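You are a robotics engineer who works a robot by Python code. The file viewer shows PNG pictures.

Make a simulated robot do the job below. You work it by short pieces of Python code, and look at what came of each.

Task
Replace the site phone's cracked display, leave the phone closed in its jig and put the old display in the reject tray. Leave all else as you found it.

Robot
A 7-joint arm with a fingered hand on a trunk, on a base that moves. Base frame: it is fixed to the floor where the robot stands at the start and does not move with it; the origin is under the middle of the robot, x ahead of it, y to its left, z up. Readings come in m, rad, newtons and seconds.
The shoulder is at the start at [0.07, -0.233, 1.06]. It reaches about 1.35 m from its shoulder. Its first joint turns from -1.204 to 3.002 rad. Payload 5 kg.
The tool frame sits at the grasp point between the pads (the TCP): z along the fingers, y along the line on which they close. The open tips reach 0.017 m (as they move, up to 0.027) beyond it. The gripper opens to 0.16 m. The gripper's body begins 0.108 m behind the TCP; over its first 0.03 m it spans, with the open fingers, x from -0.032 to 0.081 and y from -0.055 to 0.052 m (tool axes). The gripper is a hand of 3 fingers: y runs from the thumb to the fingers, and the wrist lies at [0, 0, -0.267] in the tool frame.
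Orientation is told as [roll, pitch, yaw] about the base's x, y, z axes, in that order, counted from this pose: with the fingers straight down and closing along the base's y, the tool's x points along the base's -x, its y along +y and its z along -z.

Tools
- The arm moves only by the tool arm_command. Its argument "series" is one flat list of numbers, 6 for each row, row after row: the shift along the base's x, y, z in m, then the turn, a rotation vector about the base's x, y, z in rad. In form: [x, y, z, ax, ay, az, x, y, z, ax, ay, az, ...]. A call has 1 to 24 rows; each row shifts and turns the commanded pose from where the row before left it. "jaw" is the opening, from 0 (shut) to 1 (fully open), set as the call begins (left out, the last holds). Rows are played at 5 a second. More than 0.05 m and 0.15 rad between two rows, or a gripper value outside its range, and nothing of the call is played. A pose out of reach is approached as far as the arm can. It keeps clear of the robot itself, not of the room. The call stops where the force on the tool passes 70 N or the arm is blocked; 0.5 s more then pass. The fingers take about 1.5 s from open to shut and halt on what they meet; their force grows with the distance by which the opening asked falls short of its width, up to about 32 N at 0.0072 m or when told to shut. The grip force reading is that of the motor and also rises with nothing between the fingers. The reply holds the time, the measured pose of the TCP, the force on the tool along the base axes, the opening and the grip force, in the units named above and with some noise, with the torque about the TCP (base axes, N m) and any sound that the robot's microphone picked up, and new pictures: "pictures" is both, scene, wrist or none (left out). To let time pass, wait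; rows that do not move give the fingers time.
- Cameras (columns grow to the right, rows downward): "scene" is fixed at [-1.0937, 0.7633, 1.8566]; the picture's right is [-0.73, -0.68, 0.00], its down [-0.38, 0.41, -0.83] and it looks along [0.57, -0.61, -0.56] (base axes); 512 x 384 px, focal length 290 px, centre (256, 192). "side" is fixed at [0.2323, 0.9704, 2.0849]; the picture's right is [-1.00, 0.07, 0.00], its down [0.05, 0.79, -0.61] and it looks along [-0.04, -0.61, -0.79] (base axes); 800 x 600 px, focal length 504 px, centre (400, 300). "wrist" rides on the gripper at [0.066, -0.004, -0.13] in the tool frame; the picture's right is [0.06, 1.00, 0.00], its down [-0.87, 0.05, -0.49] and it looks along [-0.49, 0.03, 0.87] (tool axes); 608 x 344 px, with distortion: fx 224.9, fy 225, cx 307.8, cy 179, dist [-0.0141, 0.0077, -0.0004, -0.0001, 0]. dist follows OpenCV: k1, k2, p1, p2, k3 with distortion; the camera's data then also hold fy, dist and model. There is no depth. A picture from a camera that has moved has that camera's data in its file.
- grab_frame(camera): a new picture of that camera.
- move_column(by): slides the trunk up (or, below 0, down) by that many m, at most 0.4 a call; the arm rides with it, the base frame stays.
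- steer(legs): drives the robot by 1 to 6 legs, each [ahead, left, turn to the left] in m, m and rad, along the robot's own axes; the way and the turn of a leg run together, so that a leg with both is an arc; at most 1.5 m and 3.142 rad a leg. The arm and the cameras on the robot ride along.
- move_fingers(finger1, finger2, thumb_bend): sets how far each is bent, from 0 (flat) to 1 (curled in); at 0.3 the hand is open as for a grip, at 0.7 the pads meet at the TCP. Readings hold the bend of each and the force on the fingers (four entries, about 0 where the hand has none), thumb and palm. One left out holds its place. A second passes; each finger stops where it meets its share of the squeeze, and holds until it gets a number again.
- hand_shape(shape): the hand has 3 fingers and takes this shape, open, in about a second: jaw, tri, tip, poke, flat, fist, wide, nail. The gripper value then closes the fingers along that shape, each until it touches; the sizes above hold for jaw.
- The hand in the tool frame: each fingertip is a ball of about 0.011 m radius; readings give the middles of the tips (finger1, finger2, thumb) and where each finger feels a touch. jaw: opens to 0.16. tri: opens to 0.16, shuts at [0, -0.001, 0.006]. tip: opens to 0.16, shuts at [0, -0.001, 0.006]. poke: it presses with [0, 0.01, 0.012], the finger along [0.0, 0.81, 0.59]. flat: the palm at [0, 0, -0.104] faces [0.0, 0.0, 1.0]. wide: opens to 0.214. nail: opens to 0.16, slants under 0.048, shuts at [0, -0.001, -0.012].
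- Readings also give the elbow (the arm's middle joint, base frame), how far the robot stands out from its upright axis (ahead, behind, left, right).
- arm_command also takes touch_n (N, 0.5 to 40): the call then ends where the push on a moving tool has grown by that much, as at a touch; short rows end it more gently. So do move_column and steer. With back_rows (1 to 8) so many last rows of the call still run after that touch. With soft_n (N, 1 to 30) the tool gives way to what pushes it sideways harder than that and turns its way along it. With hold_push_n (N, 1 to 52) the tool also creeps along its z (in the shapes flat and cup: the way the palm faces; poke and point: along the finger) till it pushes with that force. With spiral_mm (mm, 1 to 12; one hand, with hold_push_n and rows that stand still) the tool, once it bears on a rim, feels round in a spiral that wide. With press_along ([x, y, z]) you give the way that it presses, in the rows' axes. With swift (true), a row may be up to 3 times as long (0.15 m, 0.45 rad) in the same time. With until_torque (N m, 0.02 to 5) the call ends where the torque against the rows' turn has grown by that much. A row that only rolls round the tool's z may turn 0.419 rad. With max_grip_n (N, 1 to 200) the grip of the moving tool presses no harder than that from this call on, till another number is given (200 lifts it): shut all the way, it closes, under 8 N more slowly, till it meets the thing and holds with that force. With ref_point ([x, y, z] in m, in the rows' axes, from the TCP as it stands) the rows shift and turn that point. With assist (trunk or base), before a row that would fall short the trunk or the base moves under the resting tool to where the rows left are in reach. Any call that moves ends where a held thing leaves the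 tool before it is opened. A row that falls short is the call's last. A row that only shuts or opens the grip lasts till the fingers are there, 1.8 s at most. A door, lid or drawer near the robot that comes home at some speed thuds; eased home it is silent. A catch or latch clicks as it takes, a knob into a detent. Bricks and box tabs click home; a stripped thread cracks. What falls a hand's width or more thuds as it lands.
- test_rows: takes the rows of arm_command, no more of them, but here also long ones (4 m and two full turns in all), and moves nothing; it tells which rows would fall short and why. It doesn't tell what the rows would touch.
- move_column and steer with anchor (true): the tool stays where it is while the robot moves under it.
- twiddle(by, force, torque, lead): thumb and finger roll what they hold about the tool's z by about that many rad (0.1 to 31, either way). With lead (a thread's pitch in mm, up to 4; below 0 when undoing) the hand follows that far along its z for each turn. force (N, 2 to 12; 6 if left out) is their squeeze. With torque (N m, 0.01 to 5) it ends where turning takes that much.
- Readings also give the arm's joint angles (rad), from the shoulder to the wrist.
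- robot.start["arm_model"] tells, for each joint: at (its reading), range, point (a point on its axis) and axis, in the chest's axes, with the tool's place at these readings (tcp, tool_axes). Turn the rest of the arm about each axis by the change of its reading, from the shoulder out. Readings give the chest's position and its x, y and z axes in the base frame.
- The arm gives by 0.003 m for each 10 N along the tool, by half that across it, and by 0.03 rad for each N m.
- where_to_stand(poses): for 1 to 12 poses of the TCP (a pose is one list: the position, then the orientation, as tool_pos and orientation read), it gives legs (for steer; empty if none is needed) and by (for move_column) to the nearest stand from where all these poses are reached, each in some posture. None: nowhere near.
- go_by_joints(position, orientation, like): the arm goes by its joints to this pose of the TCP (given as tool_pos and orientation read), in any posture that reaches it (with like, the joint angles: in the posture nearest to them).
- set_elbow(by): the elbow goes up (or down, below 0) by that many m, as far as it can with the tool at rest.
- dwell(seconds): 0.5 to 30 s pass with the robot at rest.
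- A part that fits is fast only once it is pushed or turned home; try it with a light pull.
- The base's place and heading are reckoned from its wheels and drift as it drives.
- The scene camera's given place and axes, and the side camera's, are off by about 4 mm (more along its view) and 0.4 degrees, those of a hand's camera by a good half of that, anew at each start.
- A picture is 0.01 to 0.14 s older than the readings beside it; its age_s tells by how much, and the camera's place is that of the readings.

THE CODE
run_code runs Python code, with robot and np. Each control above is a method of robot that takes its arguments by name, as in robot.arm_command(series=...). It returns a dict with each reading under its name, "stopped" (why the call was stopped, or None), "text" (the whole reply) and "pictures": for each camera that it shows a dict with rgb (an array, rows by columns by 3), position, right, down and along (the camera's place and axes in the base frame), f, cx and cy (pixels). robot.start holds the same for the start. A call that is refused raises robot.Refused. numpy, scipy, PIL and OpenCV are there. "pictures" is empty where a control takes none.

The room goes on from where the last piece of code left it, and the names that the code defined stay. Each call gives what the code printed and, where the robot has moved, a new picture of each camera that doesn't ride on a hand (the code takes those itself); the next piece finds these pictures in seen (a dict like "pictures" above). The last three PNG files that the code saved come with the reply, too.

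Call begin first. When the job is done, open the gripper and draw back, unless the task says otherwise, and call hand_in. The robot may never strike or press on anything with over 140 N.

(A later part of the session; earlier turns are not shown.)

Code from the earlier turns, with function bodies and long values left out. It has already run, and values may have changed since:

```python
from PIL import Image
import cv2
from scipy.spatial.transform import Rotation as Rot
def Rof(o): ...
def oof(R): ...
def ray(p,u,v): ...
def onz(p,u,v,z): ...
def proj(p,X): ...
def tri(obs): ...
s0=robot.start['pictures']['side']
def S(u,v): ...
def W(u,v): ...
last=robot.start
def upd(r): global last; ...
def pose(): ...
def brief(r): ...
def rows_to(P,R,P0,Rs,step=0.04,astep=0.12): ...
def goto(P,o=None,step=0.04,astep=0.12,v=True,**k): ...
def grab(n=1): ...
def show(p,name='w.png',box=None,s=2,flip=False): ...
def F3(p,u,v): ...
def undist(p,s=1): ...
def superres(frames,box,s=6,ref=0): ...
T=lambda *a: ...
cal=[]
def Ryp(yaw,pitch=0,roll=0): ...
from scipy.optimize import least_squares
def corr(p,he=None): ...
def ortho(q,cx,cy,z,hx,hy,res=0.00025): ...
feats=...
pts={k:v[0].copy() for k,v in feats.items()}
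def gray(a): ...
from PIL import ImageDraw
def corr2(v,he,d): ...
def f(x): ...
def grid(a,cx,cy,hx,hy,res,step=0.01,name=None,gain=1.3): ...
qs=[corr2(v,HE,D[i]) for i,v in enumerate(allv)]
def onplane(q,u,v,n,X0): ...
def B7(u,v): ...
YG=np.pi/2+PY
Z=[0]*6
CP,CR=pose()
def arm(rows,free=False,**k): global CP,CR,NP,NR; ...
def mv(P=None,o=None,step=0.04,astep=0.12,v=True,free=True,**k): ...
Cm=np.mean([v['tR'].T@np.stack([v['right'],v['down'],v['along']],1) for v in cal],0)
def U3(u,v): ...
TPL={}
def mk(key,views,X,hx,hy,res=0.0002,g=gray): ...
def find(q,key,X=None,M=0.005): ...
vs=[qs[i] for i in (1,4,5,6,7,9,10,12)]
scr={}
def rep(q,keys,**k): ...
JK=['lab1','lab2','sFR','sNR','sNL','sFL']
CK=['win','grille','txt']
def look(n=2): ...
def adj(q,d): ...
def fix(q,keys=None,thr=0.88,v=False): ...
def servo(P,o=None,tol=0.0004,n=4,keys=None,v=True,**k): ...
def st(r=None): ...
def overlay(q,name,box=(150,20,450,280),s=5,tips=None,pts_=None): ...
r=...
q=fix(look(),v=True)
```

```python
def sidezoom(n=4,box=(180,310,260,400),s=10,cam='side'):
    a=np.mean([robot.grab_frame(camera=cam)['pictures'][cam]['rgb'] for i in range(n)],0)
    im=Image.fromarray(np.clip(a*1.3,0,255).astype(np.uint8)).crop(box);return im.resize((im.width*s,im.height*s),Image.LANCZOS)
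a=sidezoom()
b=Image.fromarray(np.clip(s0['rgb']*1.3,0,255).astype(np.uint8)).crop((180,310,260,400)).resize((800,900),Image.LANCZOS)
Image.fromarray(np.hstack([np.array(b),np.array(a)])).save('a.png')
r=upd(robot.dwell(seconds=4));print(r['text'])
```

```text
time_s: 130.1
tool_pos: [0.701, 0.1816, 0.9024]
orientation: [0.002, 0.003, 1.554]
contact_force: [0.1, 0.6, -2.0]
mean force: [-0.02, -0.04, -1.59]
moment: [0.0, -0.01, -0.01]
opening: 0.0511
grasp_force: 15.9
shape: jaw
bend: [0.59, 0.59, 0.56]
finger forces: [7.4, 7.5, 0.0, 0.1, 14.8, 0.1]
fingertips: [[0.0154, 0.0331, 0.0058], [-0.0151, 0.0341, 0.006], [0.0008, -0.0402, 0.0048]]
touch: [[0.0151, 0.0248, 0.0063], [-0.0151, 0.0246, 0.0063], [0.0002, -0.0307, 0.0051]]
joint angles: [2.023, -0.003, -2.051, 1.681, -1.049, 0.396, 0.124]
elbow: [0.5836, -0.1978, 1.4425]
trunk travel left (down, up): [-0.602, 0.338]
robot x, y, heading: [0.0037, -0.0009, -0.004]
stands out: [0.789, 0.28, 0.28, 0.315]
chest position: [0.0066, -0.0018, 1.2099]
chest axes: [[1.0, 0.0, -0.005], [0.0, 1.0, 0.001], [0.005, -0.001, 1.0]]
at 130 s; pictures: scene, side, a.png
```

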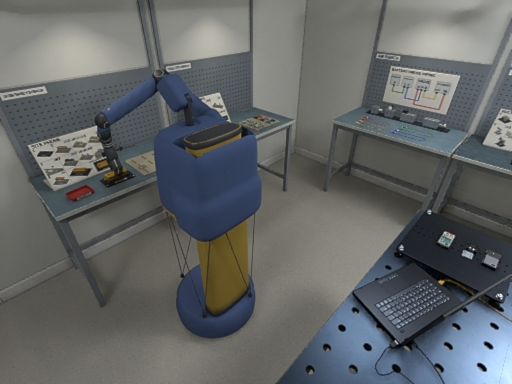

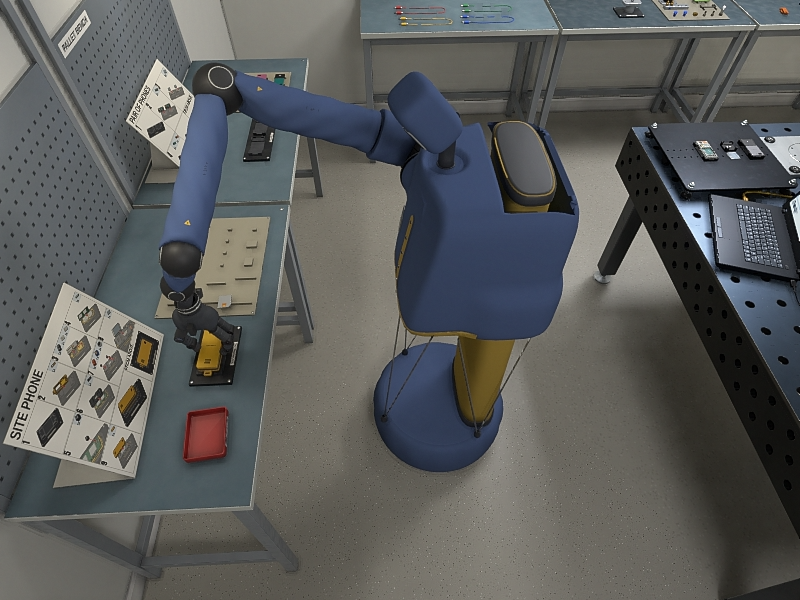

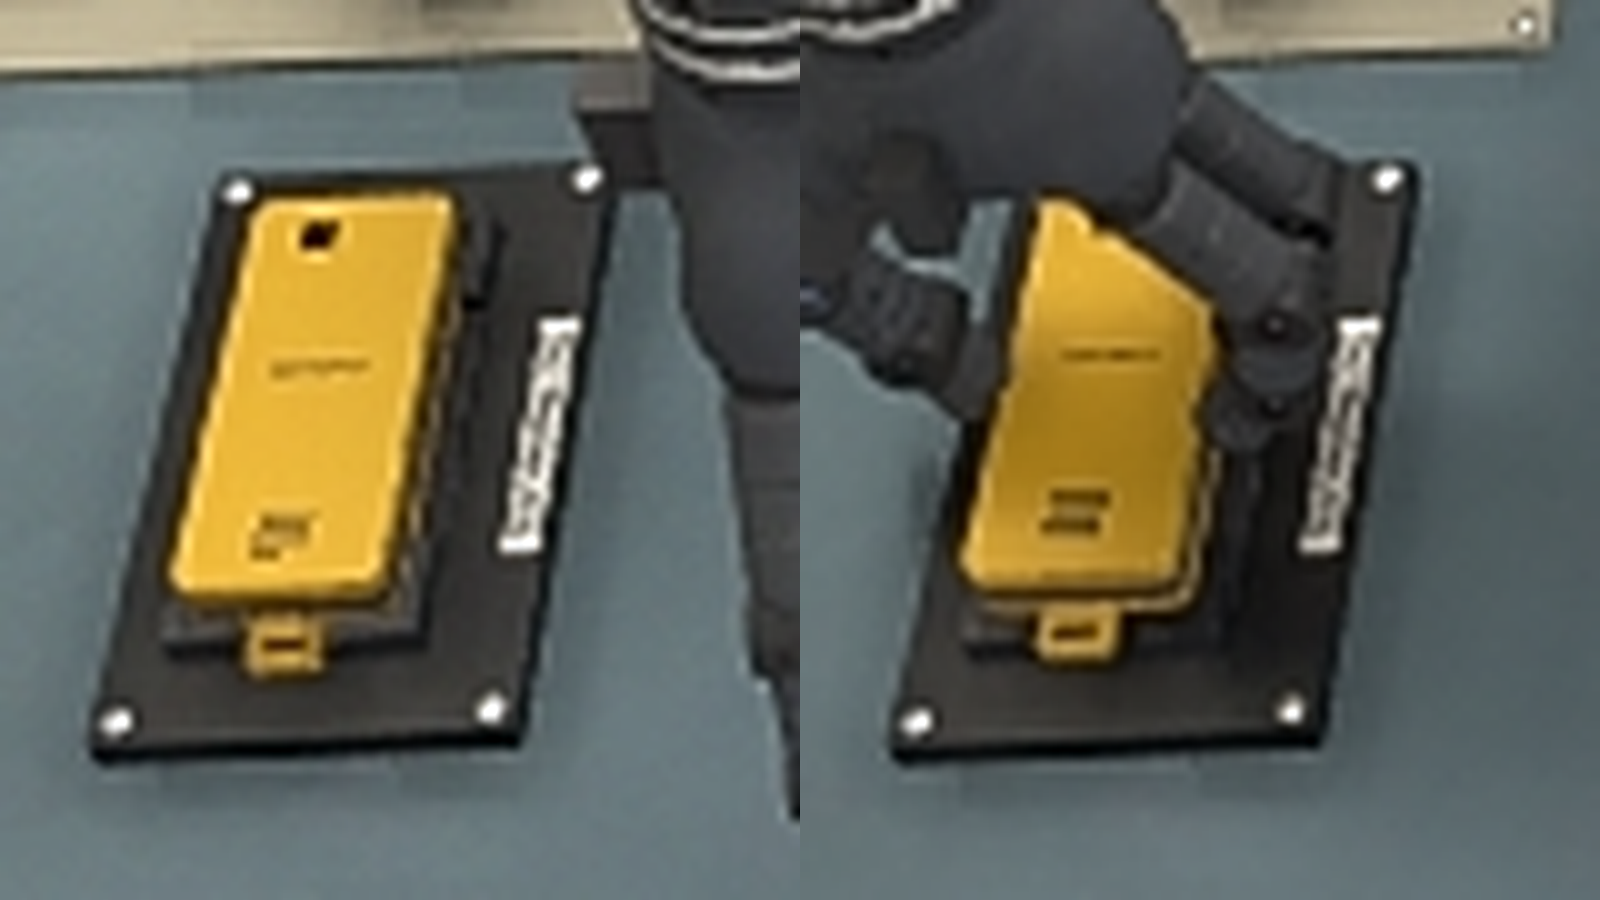

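```python
Pg=CP.copy();print(Pg)
mv(Pg+[0,0,0.03],step=0.01)
mv(Pg+[0,0.11,0.04],step=0.02)
qa=look(4);show(qa,'a.png',box=(150,0,450,200),s=6)
mv(Pg+[0,0.10,0.05],Ryp(YG,0.35),step=0.02,astep=0.06)
qb=look(4);qb2=dict(qb);qb2['rgb']=np.clip(qb['rgb']*2.0,0,255).astype(np.uint8);show(qb2,'b.png',box=(150,0,450,200),s=6)
sidezoom(box=(170,310,270,420),s=10).save('c.png')
```

```text
[0.7008 0.182  0.9029]
t 131.4 pos [0.7007, 0.1823, 0.9322] ori [0.0, 0.003, 1.554] F [-0.1, 0.7, -1.5] M [-0.02, 0.04, -0.01] open 0.0512 gf 16.0 stop None
t 133.1 pos [0.7015, 0.2931, 0.9433] ori [-0.001, -0.003, 1.552] F [0.0, 0.0, -1.9] M [-0.02, -0.01, 0.02] open 0.0512 gf 16.3 stop None
t 135.1 pos [0.6991, 0.2813, 0.9522] ori [-0.004, 0.336, 1.553] F [-0.2, 0.4, -1.8] M [0.01, -0.01, -0.01] open 0.0512 gf 15.8 stop None
at 135 s; pictures: scene, side, a.png, b.png, c.png
```

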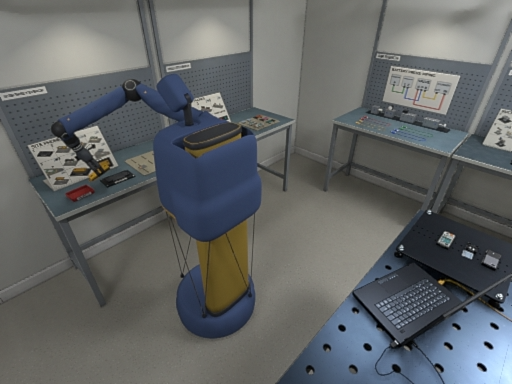

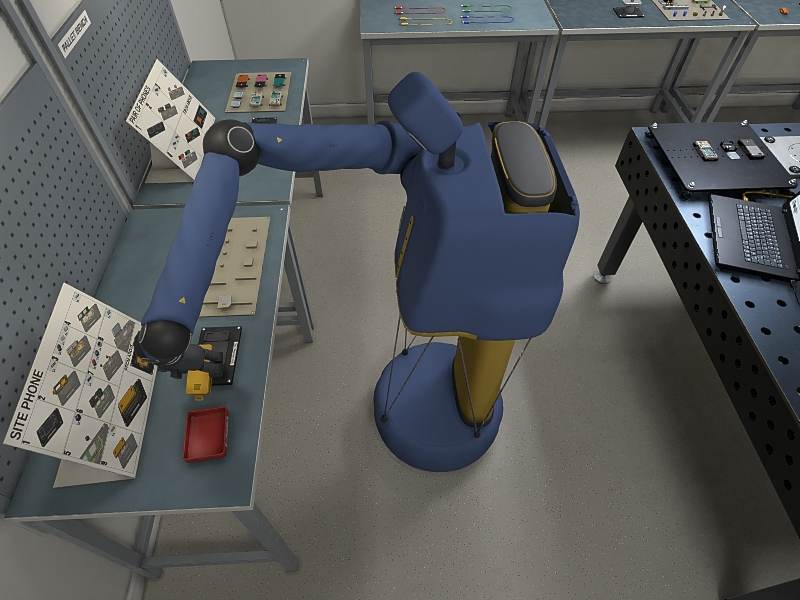

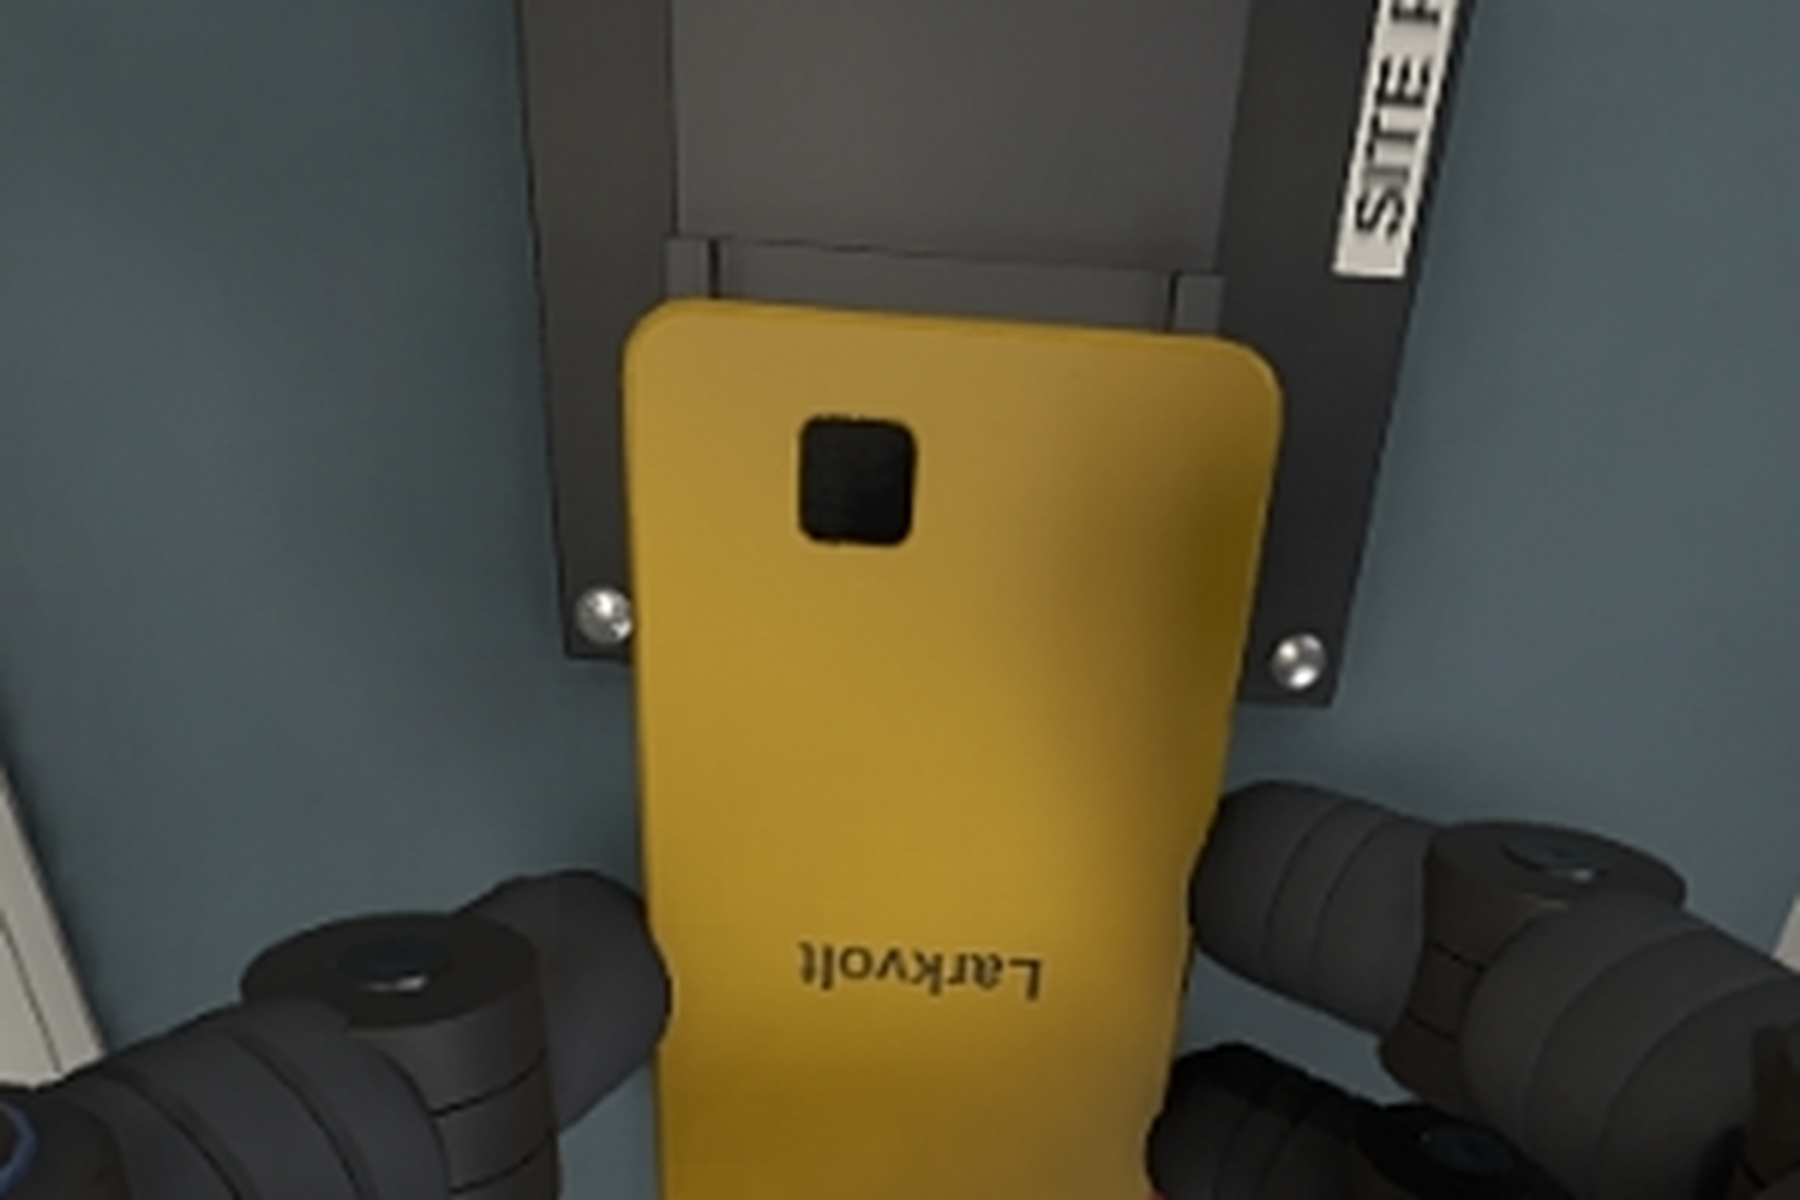

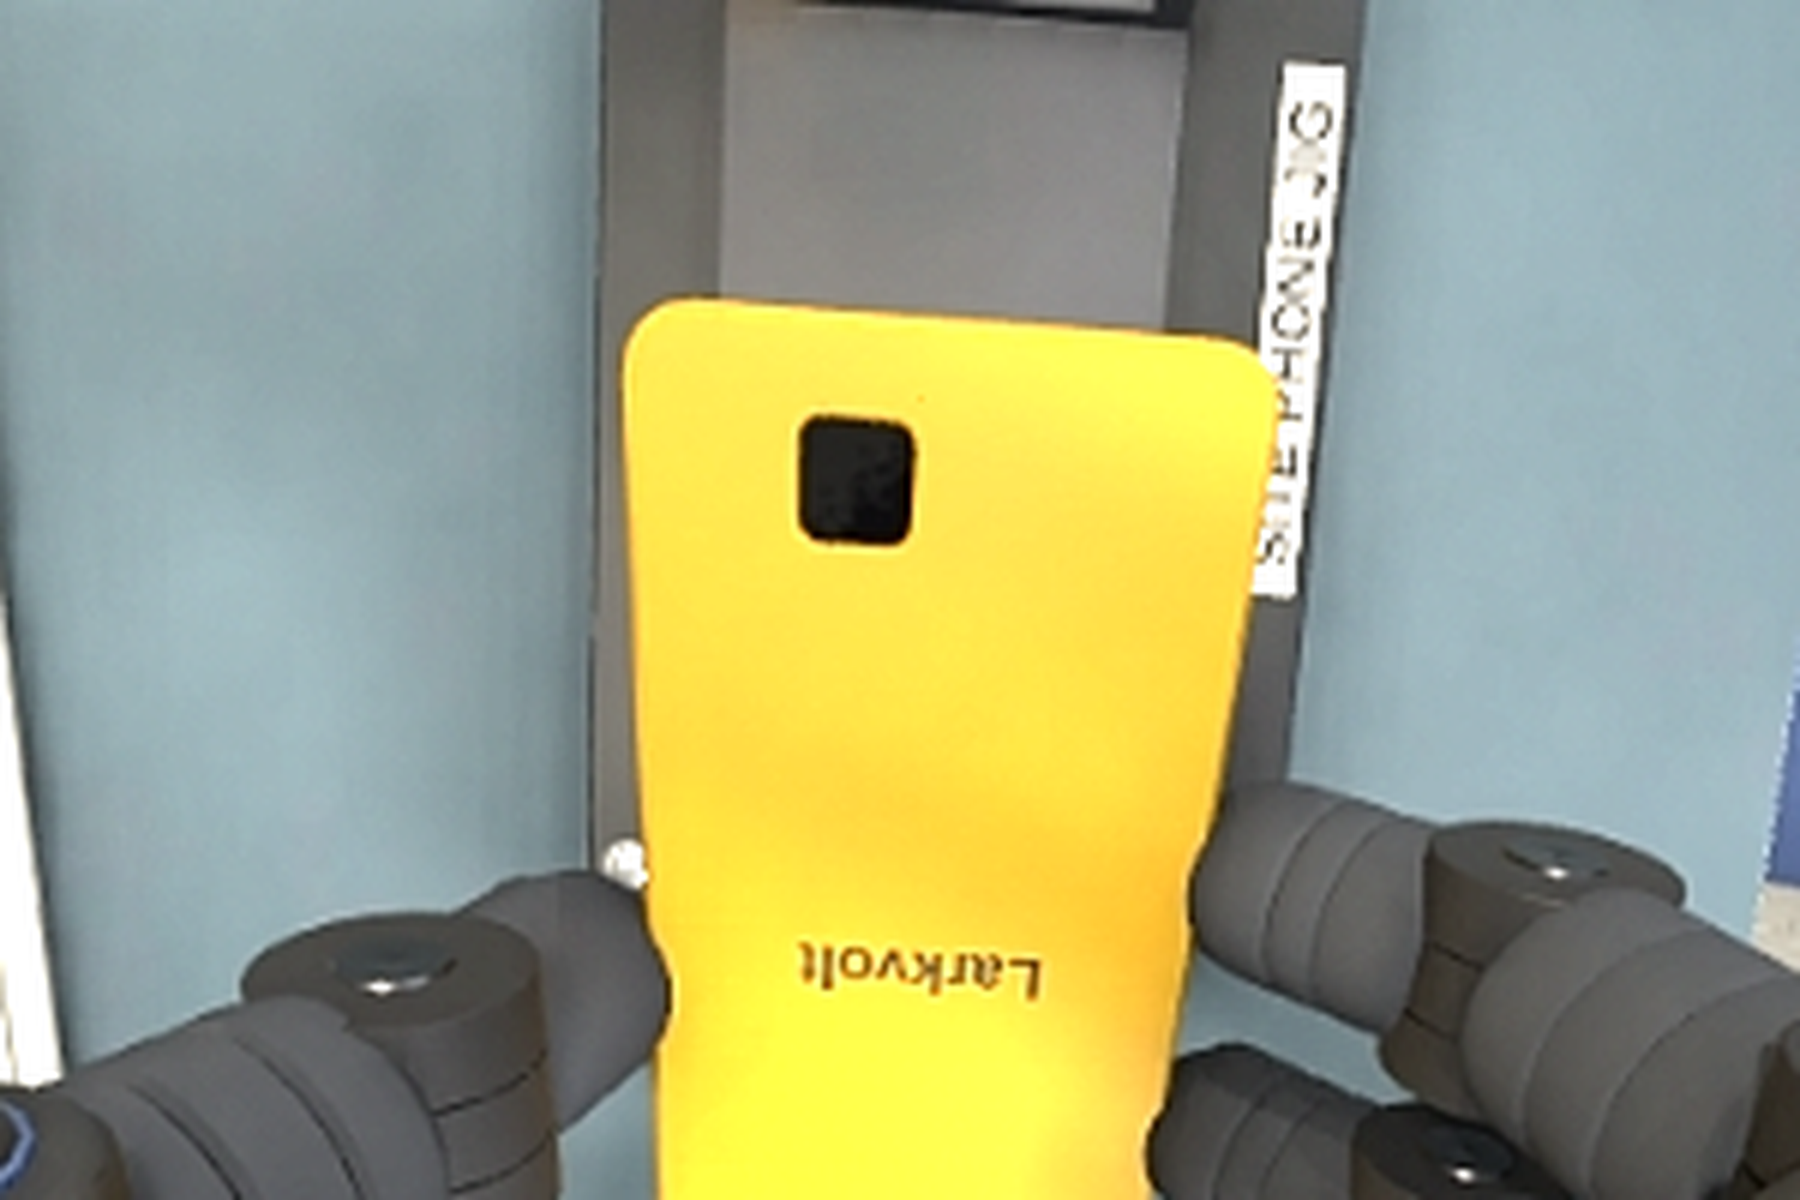

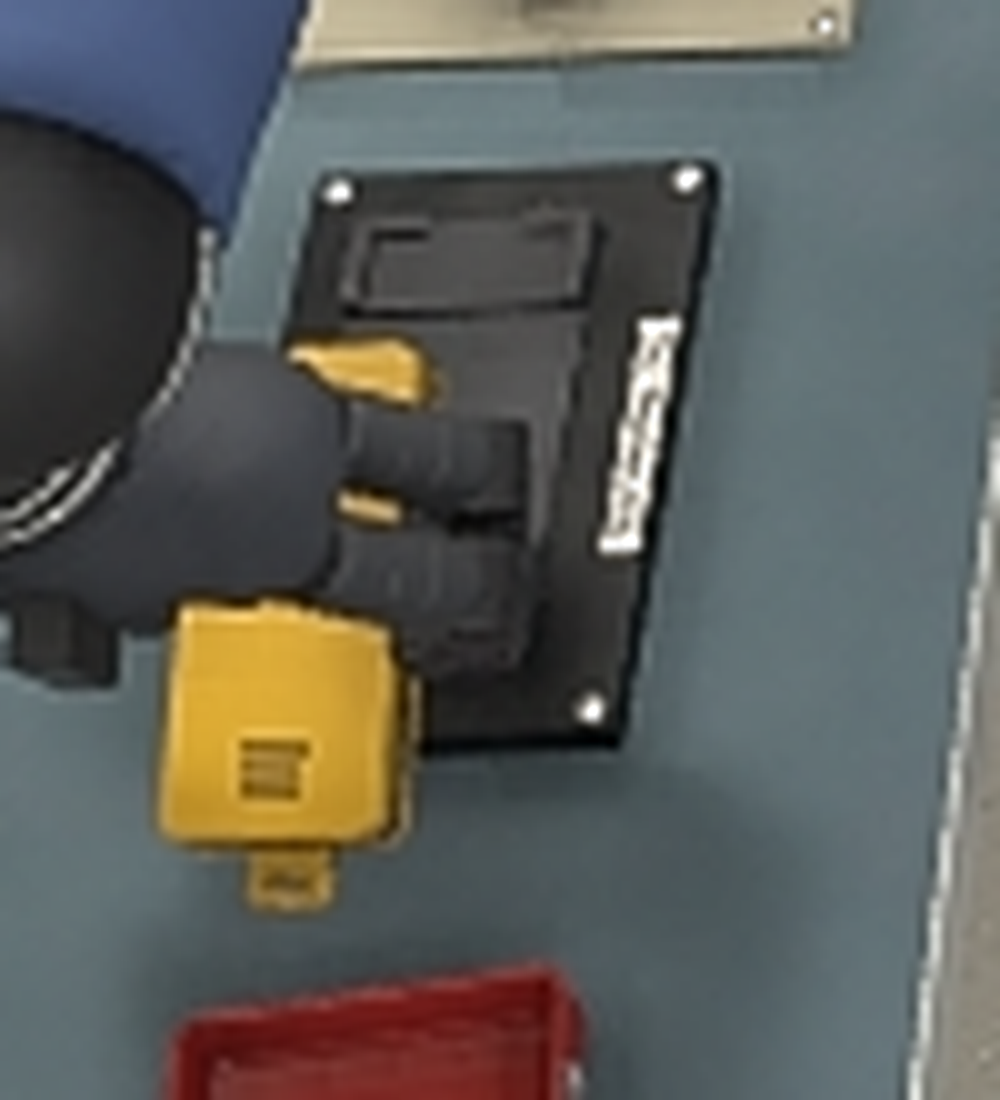

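```python
qa_=fix(qa,v=True)
grid(ortho(qa_,0.703,0.22,0.876,0.05,0.05,0.0001),0.703,0.22,0.05,0.05,0.0001,gain=2.5,name='a.png')
mv([0.7032,0.1825,0.935],[0,0,YG],step=0.02,astep=0.06)
mv([0.7032,0.1825,0.905],step=0.01)
def covoff(q,dz,keys=CK):
    out=[]
    for k in keys:
        d,s=find(q,k,X=TPL[k][0]+[0,0,dz]);out.append(np.r_[d*1000,s])
    return np.array(out)
q=fix(look(),v=True);print(q['tp'],CP);print(covoff(q,q['tp'][2]-0.8942))
```

```text
['lab1', 'sNL'] [ 0.5631  0.1138 -0.8404  1.9949 -2.9885  3.6986] rms 1.1
t 137.2 pos [0.7039, 0.1822, 0.9353] ori [0.002, -0.004, 1.549] F [0.2, -0.7, -1.6] M [-0.04, -0.01, 0.0] open 0.0509 gf 16.5 stop None
t 138.6 pos [0.7041, 0.1822, 0.9057] ori [-0.001, -0.003, 1.551] F [0.5, 0.2, -0.8] M [0.0, -0.01, -0.02] open 0.0509 gf 16.3 stop None
['lab2', 'sNR', 'sNL', 'sFL'] [ 0.0109 -0.0583  0.29   -0.6891 -0.1423 -0.1164] rms 0.27
[0.7041 0.1821 0.906 ] [0.7032 0.1825 0.905 ]
[[1.9363 0.7911 0.96  ]
 [2.5811 0.4464 0.96  ]
 [2.3472 0.3364 0.88  ]]
at 139 s; pictures: scene, side, a.png
```

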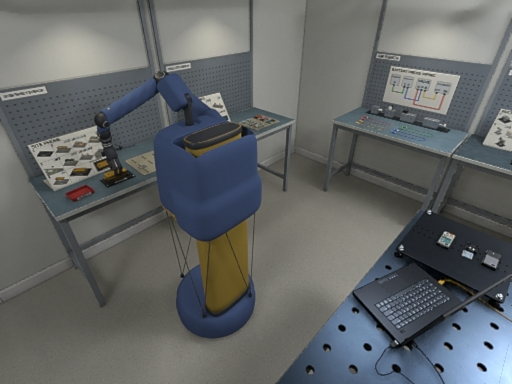

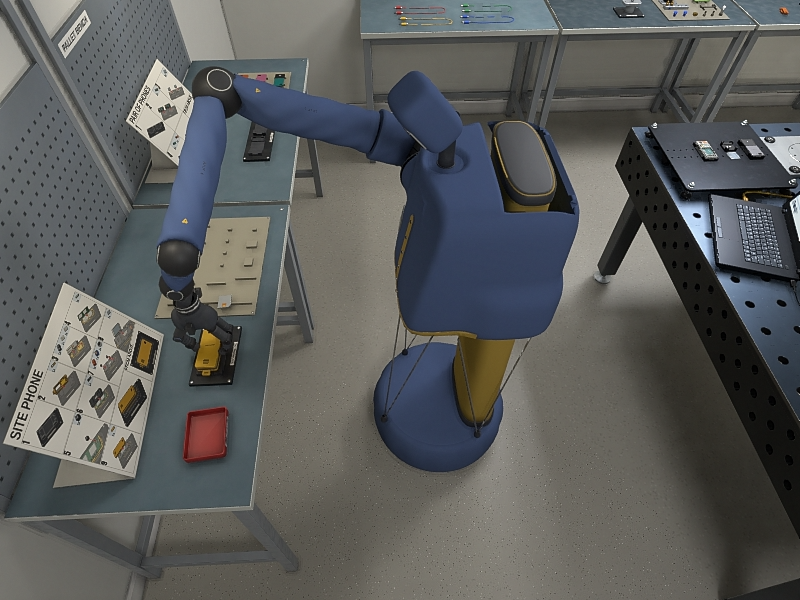

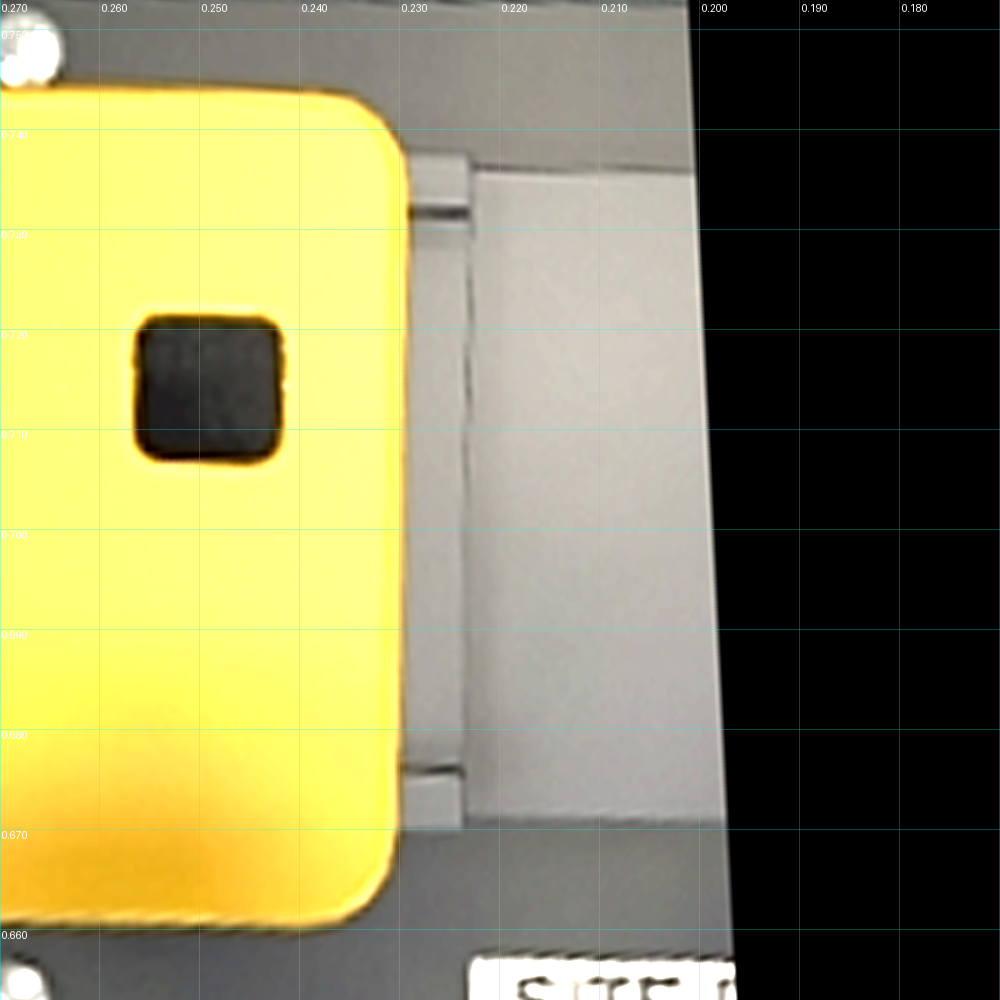

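```python
arm([[-0.002,-0.0004,-0.003,0,0,0.005],Z]);
for i in range(9):
    q=fix(look()); o=covoff(q,q['tp'][2]-0.8942); print('CP',CP,'tp',q['tp'],o[:,:2].round(1).ravel())
    r=arm([[0,0,-0.001,0,0,0],Z,Z]);st()
    if r['mean force'][2]>2: break
```

```text
CP [0.7012 0.1821 0.902 ] tp [0.7001 0.1825 0.9021] [0.6 0.2 0.4 0.8 0.6 0.2]
pos [0.7019, 0.1813, 0.9012] [0.001, -0.003, 1.56] F [-0.05, 0.19, -1.28] M [0.01, -0.01, -0.01] open 0.0509 gf 15.4 ff [7.1, 7.6, 0.0, 0.1, 14.9, 0.1] stop None {}
CP [0.7012 0.1821 0.901 ] tp [0.7033 0.1813 0.9013] [0.5 0.6 0.2 1.  0.5 0.4]
pos [0.7017, 0.1816, 0.9008] [0.001, -0.003, 1.56] F [0.19, -0.18, -1.65] M [0.0, -0.01, 0.04] open 0.0509 gf 16.4 ff [7.2, 7.8, 0.1, 0.0, 15.0, 0.1] stop None {}
CP [0.7012 0.1821 0.9   ] tp [0.7022 0.1817 0.9   ] [ 0.3 -0.1  0.   0.9  0.2 -0. ]
pos [0.7006, 0.1822, 0.8988] [0.001, -0.003, 1.56] F [-0.03, -0.57, -1.6] M [-0.01, 0.0, -0.01] open 0.0509 gf 16.1 ff [7.2, 7.7, 0.1, 0.0, 14.8, 0.1] stop None {}
CP [0.7012 0.1821 0.899 ] tp [0.7011 0.1824 0.8988] [-0.1  0.5 -0.4  1.3 -0.1  0.5]
pos [0.7015, 0.1815, 0.8978] [0.001, -0.003, 1.56] F [-0.26, 0.2, -1.29] M [-0.01, 0.0, -0.04] open 0.0509 gf 16.0 ff [7.4, 7.8, 0.0, 0.0, 14.7, 0.0] stop None {}
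CP [0.7012 0.1821 0.898 ] tp [0.7009 0.1808 0.8977] [0.6 0.3 0.4 1.1 0.6 0.4]
pos [0.7014, 0.1827, 0.8971] [0.001, -0.003, 1.56] F [0.06, 0.11, -1.38] M [-0.04, 0.03, -0.01] open 0.0509 gf 15.9 ff [7.4, 7.8, 0.0, 0.0, 14.8, 0.0] stop None {}
CP [0.7012 0.1821 0.897 ] tp [0.7022 0.1824 0.897 ] [0.4 0.7 0.2 1.3 0.4 0.6]
pos [0.7016, 0.1826, 0.8968] [0.002, -0.004, 1.56] F [-0.35, -0.06, -1.48] M [0.02, 0.02, -0.02] open 0.0509 gf 16.6 ff [7.6, 7.9, 0.0, 0.1, 14.8, 0.0] stop None {}
CP [0.7012 0.1821 0.896 ] tp [0.7024 0.1823 0.8967] [0.5 0.6 0.4 1.3 0.6 0.4]
pos [0.7012, 0.1807, 0.8945] [0.002, -0.004, 1.559] F [-0.23, 0.11, -1.25] M [-0.03, 0.0, 0.02] open 0.0509 gf 16.1 ff [7.4, 7.9, 0.1, 0.0, 15.1, 0.0] stop None {}
CP [0.7012 0.1821 0.895 ] tp [0.7013 0.1813 0.8948] [ 0.3 -0.3 -0.   0.5  0.2 -0.3]
pos [0.7012, 0.1818, 0.8953] [0.002, -0.004, 1.559] F [0.17, 0.13, -1.03] M [-0.04, 0.02, 0.04] open 0.0509 gf 16.3 ff [7.5, 7.7, 0.0, 0.0, 15.1, 0.0] stop None {}
CP [0.7012 0.1821 0.894 ] tp [0.7019 0.182  0.8957] [ 0.1 -0.1 -0.2 -1.1  0.1 -0.6]
pos [0.7015, 0.1817, 0.8951] [0.002, -0.004, 1.559] F [-0.29, 0.44, -0.04] M [-0.06, -0.06, -0.02] open 0.0509 gf 15.9 ff [7.5, 7.9, 0.0, 0.0, 15.0, 0.1] stop None {}
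at 146 s; pictures: scene, side
```

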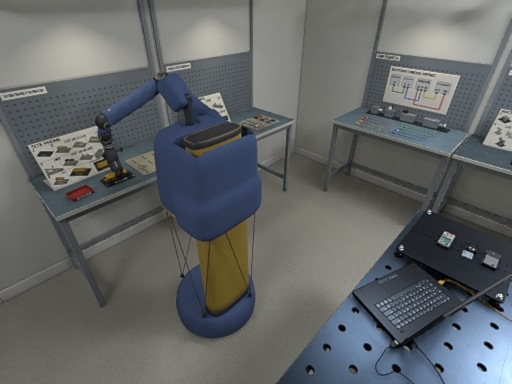

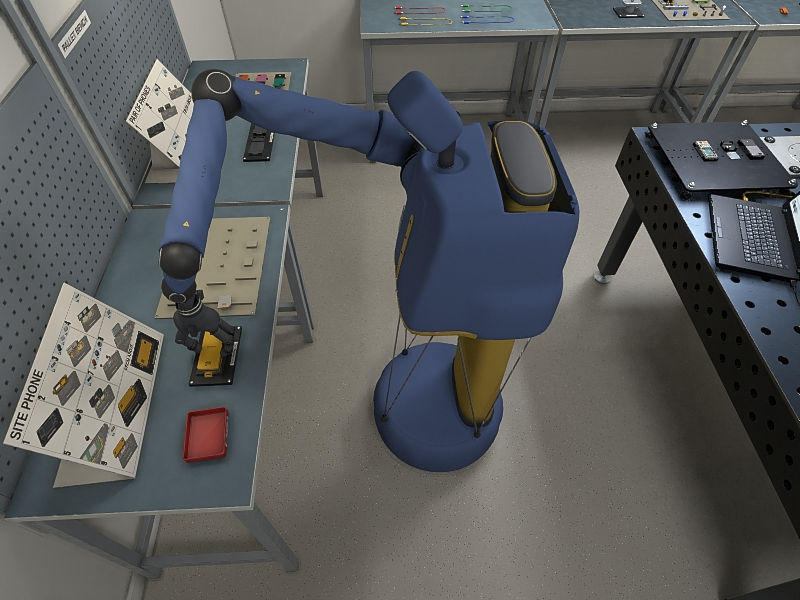

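```python
for v in cal[:13]:
    C=np.stack([v['right'],v['down'],v['along']],1); print((v['tR'].T@(v['position']-v['tp'])*1000).round(1),(Rot.from_matrix(C@Cm.T@v['tR'].T).as_rotvec()*1000).round(1))
r=arm([[0,0,-0.001,0,0,0],Z,Z]);st()
r=arm([Z]*3,jaw=0.48);st()
mv(CP+[0,0,0.04],step=0.02)
q=fix(look(),v=True);rep(q,CK)
upd(robot.hand_shape(shape='wide'))
mv([0.69,0.25,0.98],Ryp(0.0,0))
mv([0.71,0.26,0.94],Ryp(0,-0.6))
t1=look(4);show(t1,'a.png',box=(200,40,400,200),s=8,flip=True)
```

```text
[  66.4   -3.2 -128.5] [-3.   1.  -2.2]
[  66.3   -4.2 -128.9] [-2.6  0.6  1.6]
[  67.4   -5.7 -127.6] [-0.6 -0.1 -1.8]
[  66.2   -3.7 -129.2] [ 0.5  0.4 -0.1]
[  66.2   -3.9 -129.8] [ 0.7 -0.9 -0.4]
[  65.6   -4.3 -129.9] [ 0.9  0.1 -0.5]
[  65.7   -4.  -128.5] [ 3.1 -0.3 -4. ]
[  64.7   -4.7 -128.7] [-0.9  4.   1.5]
[  65.4   -3.5 -129.6] [-1.1 -0.3 -0. ]
[  63.6   -2.9 -127.6] [-1.7  0.2  1.1]
[  66.    -3.7 -130.3] [-1.2 -2.1  1.8]
[  65.    -2.7 -129.7] [2.9 2.2 1.3]
[  66.5   -5.8 -130. ] [0.4 0.9 1.4]
pos [0.7016, 0.1817, 0.8948] [0.003, -0.003, 1.558] F [-0.82, 0.26, 1.79] M [0.01, 0.02, -0.03] open 0.0507 gf 15.9 ff [7.9, 8.2, 0.0, 0.0, 14.8, 0.0] stop None {}
pos [0.7027, 0.1813, 0.8946] [0.0, -0.005, 1.561] F [-0.18, 0.14, 0.32] M [-0.02, 0.0, -0.01] open 0.0761 gf 0.1 ff [0.0, 0.1, 0.0, 0.1, 0.0, 0.0] stop None {}
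t 149.3 pos [0.703, 0.1809, 0.9326] ori [0.0, -0.006, 1.561] F [0.7, 0.5, 0.0] M [0.04, -0.03, 0.0] open 0.0761 gf 0.1 stop None
['lab1', 'lab2', 'sNR', 'sNL', 'sFL'] [-0.2082  0.0532  0.0145  0.7644  0.3719  1.2708] rms 0.29
win(0.5,-0.1|0.99) grille(0.5,-0.2|0.96) txt(0.4,-0.2|0.88)
t 153.6 pos [0.6884, 0.2486, 0.9792] ori [-0.001, 0.004, -0.004] F [0.8, -0.4, 0.3] M [0.0, -0.02, 0.01] open 0.2131 gf 0.0 stop None
t 155.3 pos [0.71, 0.261, 0.94] ori [0.0, -0.598, 0.0] F [-0.2, -0.8, 1.0] M [-0.01, -0.02, 0.01] open 0.2131 gf 0.1 stop None
at 155 s; pictures: scene, side, a.png
```

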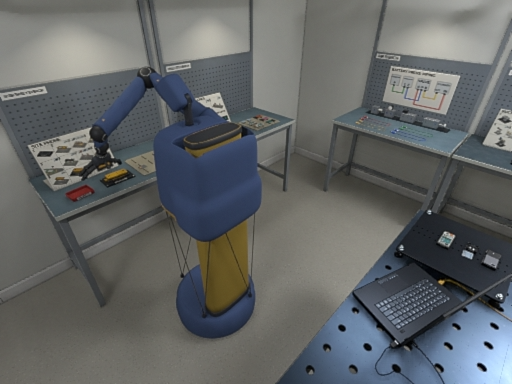

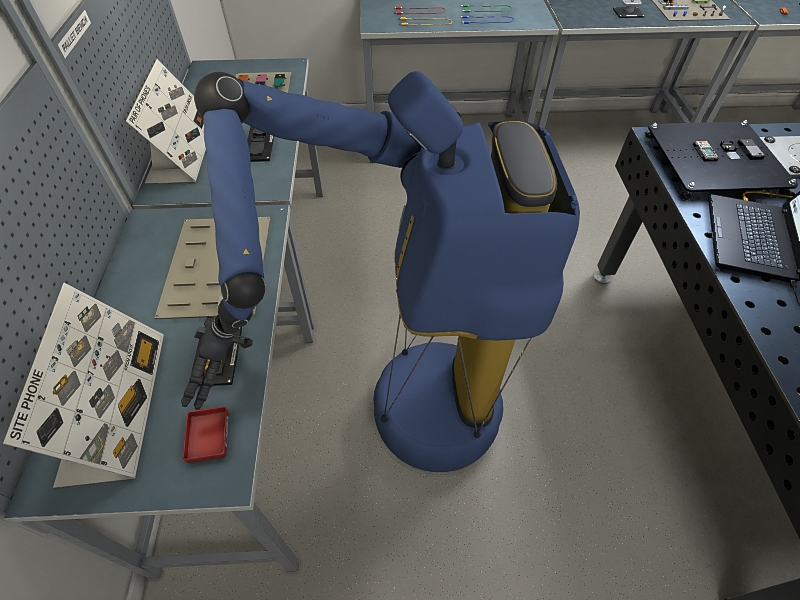

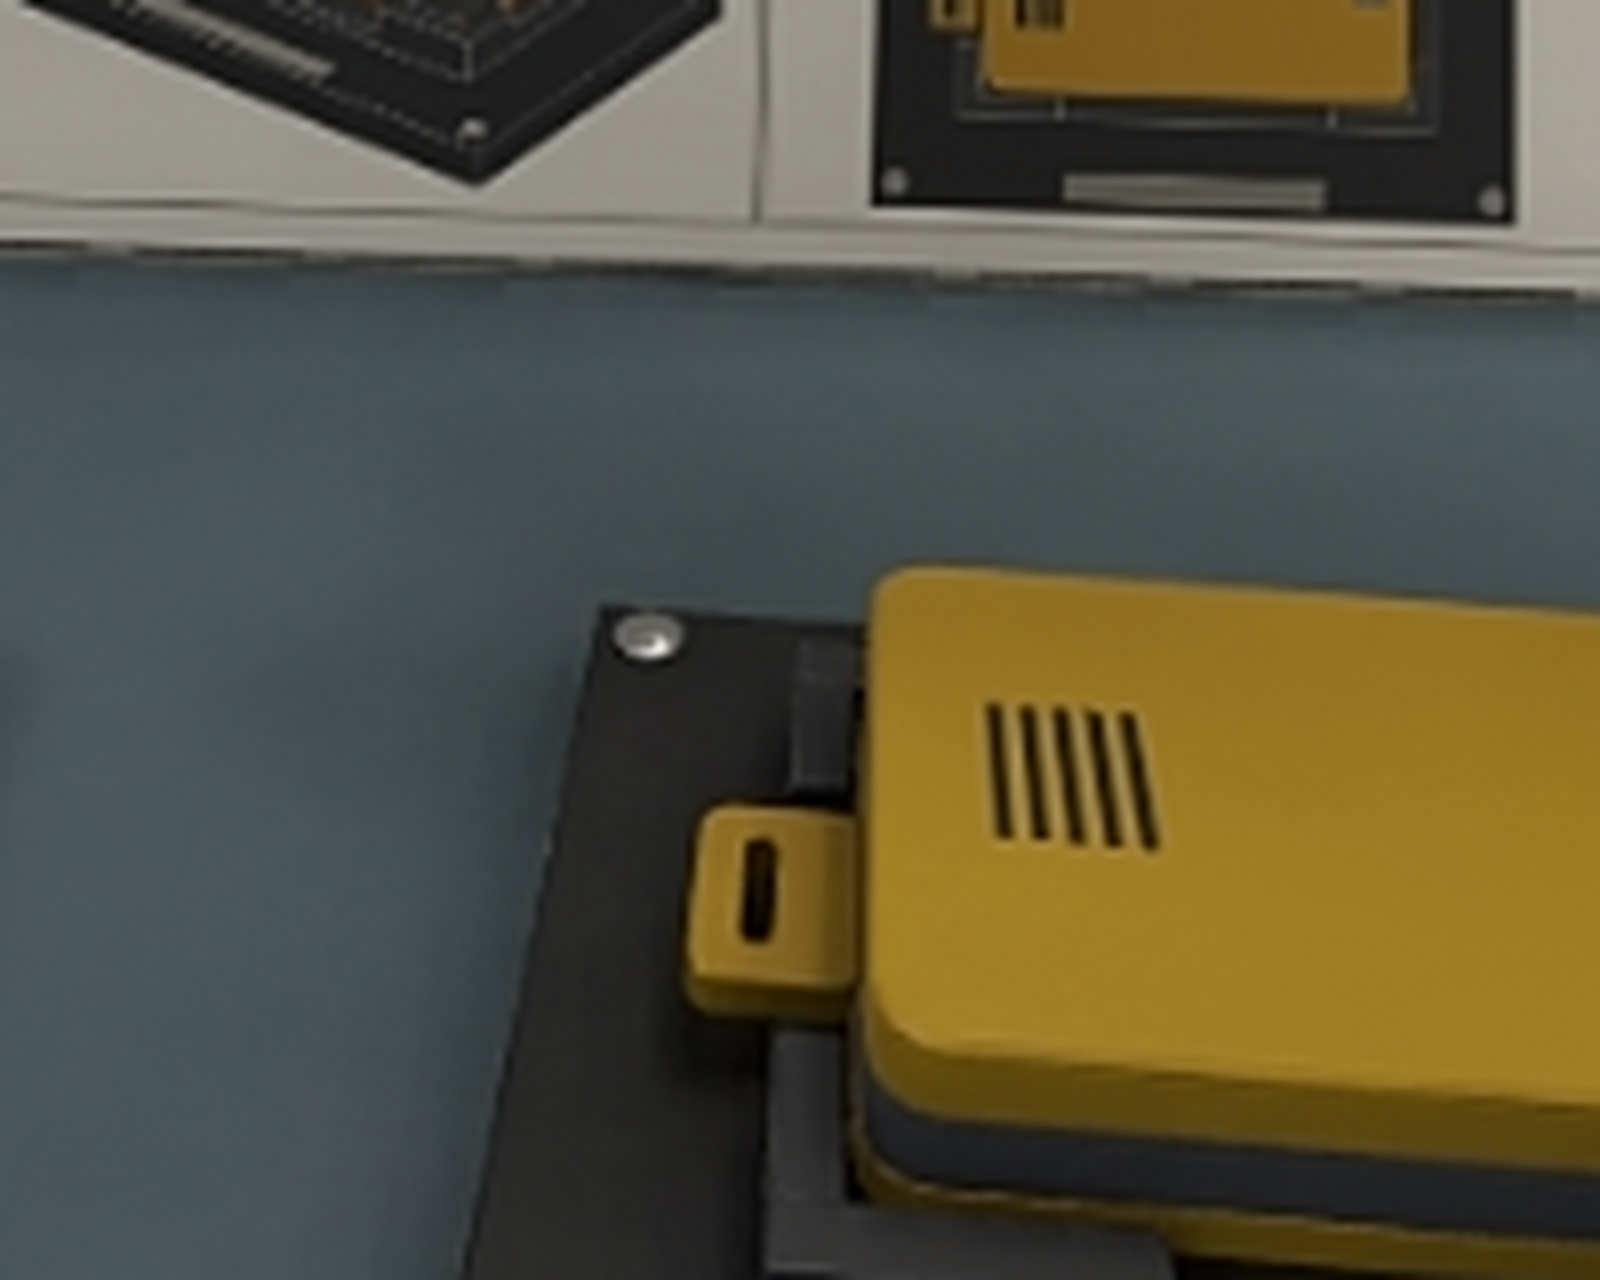

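```python
tm=np.array([0.0658,-0.004,-0.1295])
def look(n=2):
    p=grab(n); q=corr(p)
    C=np.stack([p['right'],p['down'],p['along']],1); q['tR']=C@Cm.T; q['tp']=p['position']-q['tR']@tm
    return q
mv([0.70,0.22,0.98],Ryp(0.3,0),v=False)
upd(robot.hand_shape(shape='jaw'))
mv([0.7036,0.1826,0.94],[0,0,YG],jaw=0.45,v=False)
mv([0.7036,0.1826,0.8965],step=0.02,v=False)
for i in range(2):
    q=fix(look(),JK+CK,v=True);print(q['tp'],CP,last['tool_pos'])
    arm([[0,0,0.0001*(-1)**i,0,0,0],Z])
r=arm([Z]*10,jaw=0.0,max_grip_n=5);print(r['text'])
q=fix(look(),v=True);print(q['tp']);rep(q,CK);overlay(q,'a.png')
for i in range(4):
    r=arm([[0,0,0.001,0,0,0],Z,Z,Z,Z,Z]);st()
sidezoom().save('b.png')
```

```text
['sNR', 'sNL', 'sFL', 'win', 'grille', 'txt'] [ 0.6863 -1.5177 -1.1309 -1.1883 -4.6165  0.3305] rms 0.76
[0.7022 0.1823 0.8972] [0.7036 0.1826 0.8966] [0.7023, 0.1819, 0.8985]
['sNR', 'sNL', 'sFL', 'win', 'grille'] [ 0.7606 -1.514  -1.153  -0.8981 -3.7407  0.2072] rms 0.76
[0.7021 0.1823 0.8975] [0.7036 0.1826 0.8967] [0.7021, 0.182, 0.8988]
time_s: 165.9
tool_pos: [0.7022, 0.182, 0.8988]
orientation: [-0.001, 0.0, 1.551]
contact_force: [0.3, -0.2, -0.1]
mean force: [0.65, -0.05, -0.2]
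moment: [0.02, -0.02, -0.01]
opening: 0.0523
grasp_force: 4.4
shape: jaw
bend: [0.57, 0.57, 0.57]
finger forces: [1.9, 2.0, 0.1, 0.0, 4.7, 0.0]
fingertips: [[0.0148, 0.0361, 0.0061], [-0.0151, 0.0368, 0.0064], [-0.0003, -0.0387, 0.0048]]
touch: [[0.0149, 0.0271, 0.0079], [-0.0145, 0.0273, 0.0075], [0.0003, -0.0291, 0.0058]]
joint angles: [2.11, -0.058, -2.183, 1.698, -0.873, 0.454, 0.195]
elbow: [0.5614, -0.1692, 1.4804]
joints allow a turn about the tool's z of: [2.967, -3.316]
trunk travel left (down, up): [-0.602, 0.338]
robot x, y, heading: [0.0037, -0.0009, -0.004]
stands out: [0.789, 0.28, 0.28, 0.311]
chest position: [0.0058, -0.0011, 1.2108]
chest axes: [[1.0, 0.0, -0.0048], [0.0, 1.0, 0.001], [0.0048, -0.001, 1.0]]
['lab2', 'sNR', 'sNL', 'sFL'] [ 1.1298 -1.3733 -0.9718 -3.1226 -0.688   0.6341] rms 0.35
[0.7026 0.1825 0.8976]
win(-0.5,0.2|0.98) grille(-0.6,0.2|0.96) txt(-0.5,0.3|0.89)
pos [0.7033, 0.1834, 0.8978] [-0.001, 0.0, 1.551] F [0.31, 0.02, -0.02] M [-0.03, -0.01, -0.03] open 0.0525 gf 5.2 ff [2.1, 2.2, 0.1, 0.1, 4.3, 0.1] stop None {}
pos [0.7035, 0.1819, 0.8984] [-0.001, 0.0, 1.551] F [-0.04, 0.24, 0.04] M [-0.01, -0.02, -0.03] open 0.0524 gf 5.1 ff [2.1, 2.1, 0.0, 0.0, 4.2, 0.0] stop None {}
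pos [0.7026, 0.1818, 0.9003] [-0.001, 0.0, 1.551] F [0.62, -0.1, -0.49] M [0.01, -0.02, -0.01] open 0.0515 gf 5.1 ff [1.7, 1.8, 0.0, 0.1, 3.8, 0.0] stop None {}
pos [0.7019, 0.1819, 0.9013] [-0.001, 0.0, 1.551] F [0.52, -0.07, 0.01] M [0.02, -0.04, 0.01] open 0.0513 gf 5.3 ff [1.8, 1.9, 0.1, 0.0, 3.7, 0.0] stop None {}
at 171 s; pictures: scene, side, a.png, b.png
```

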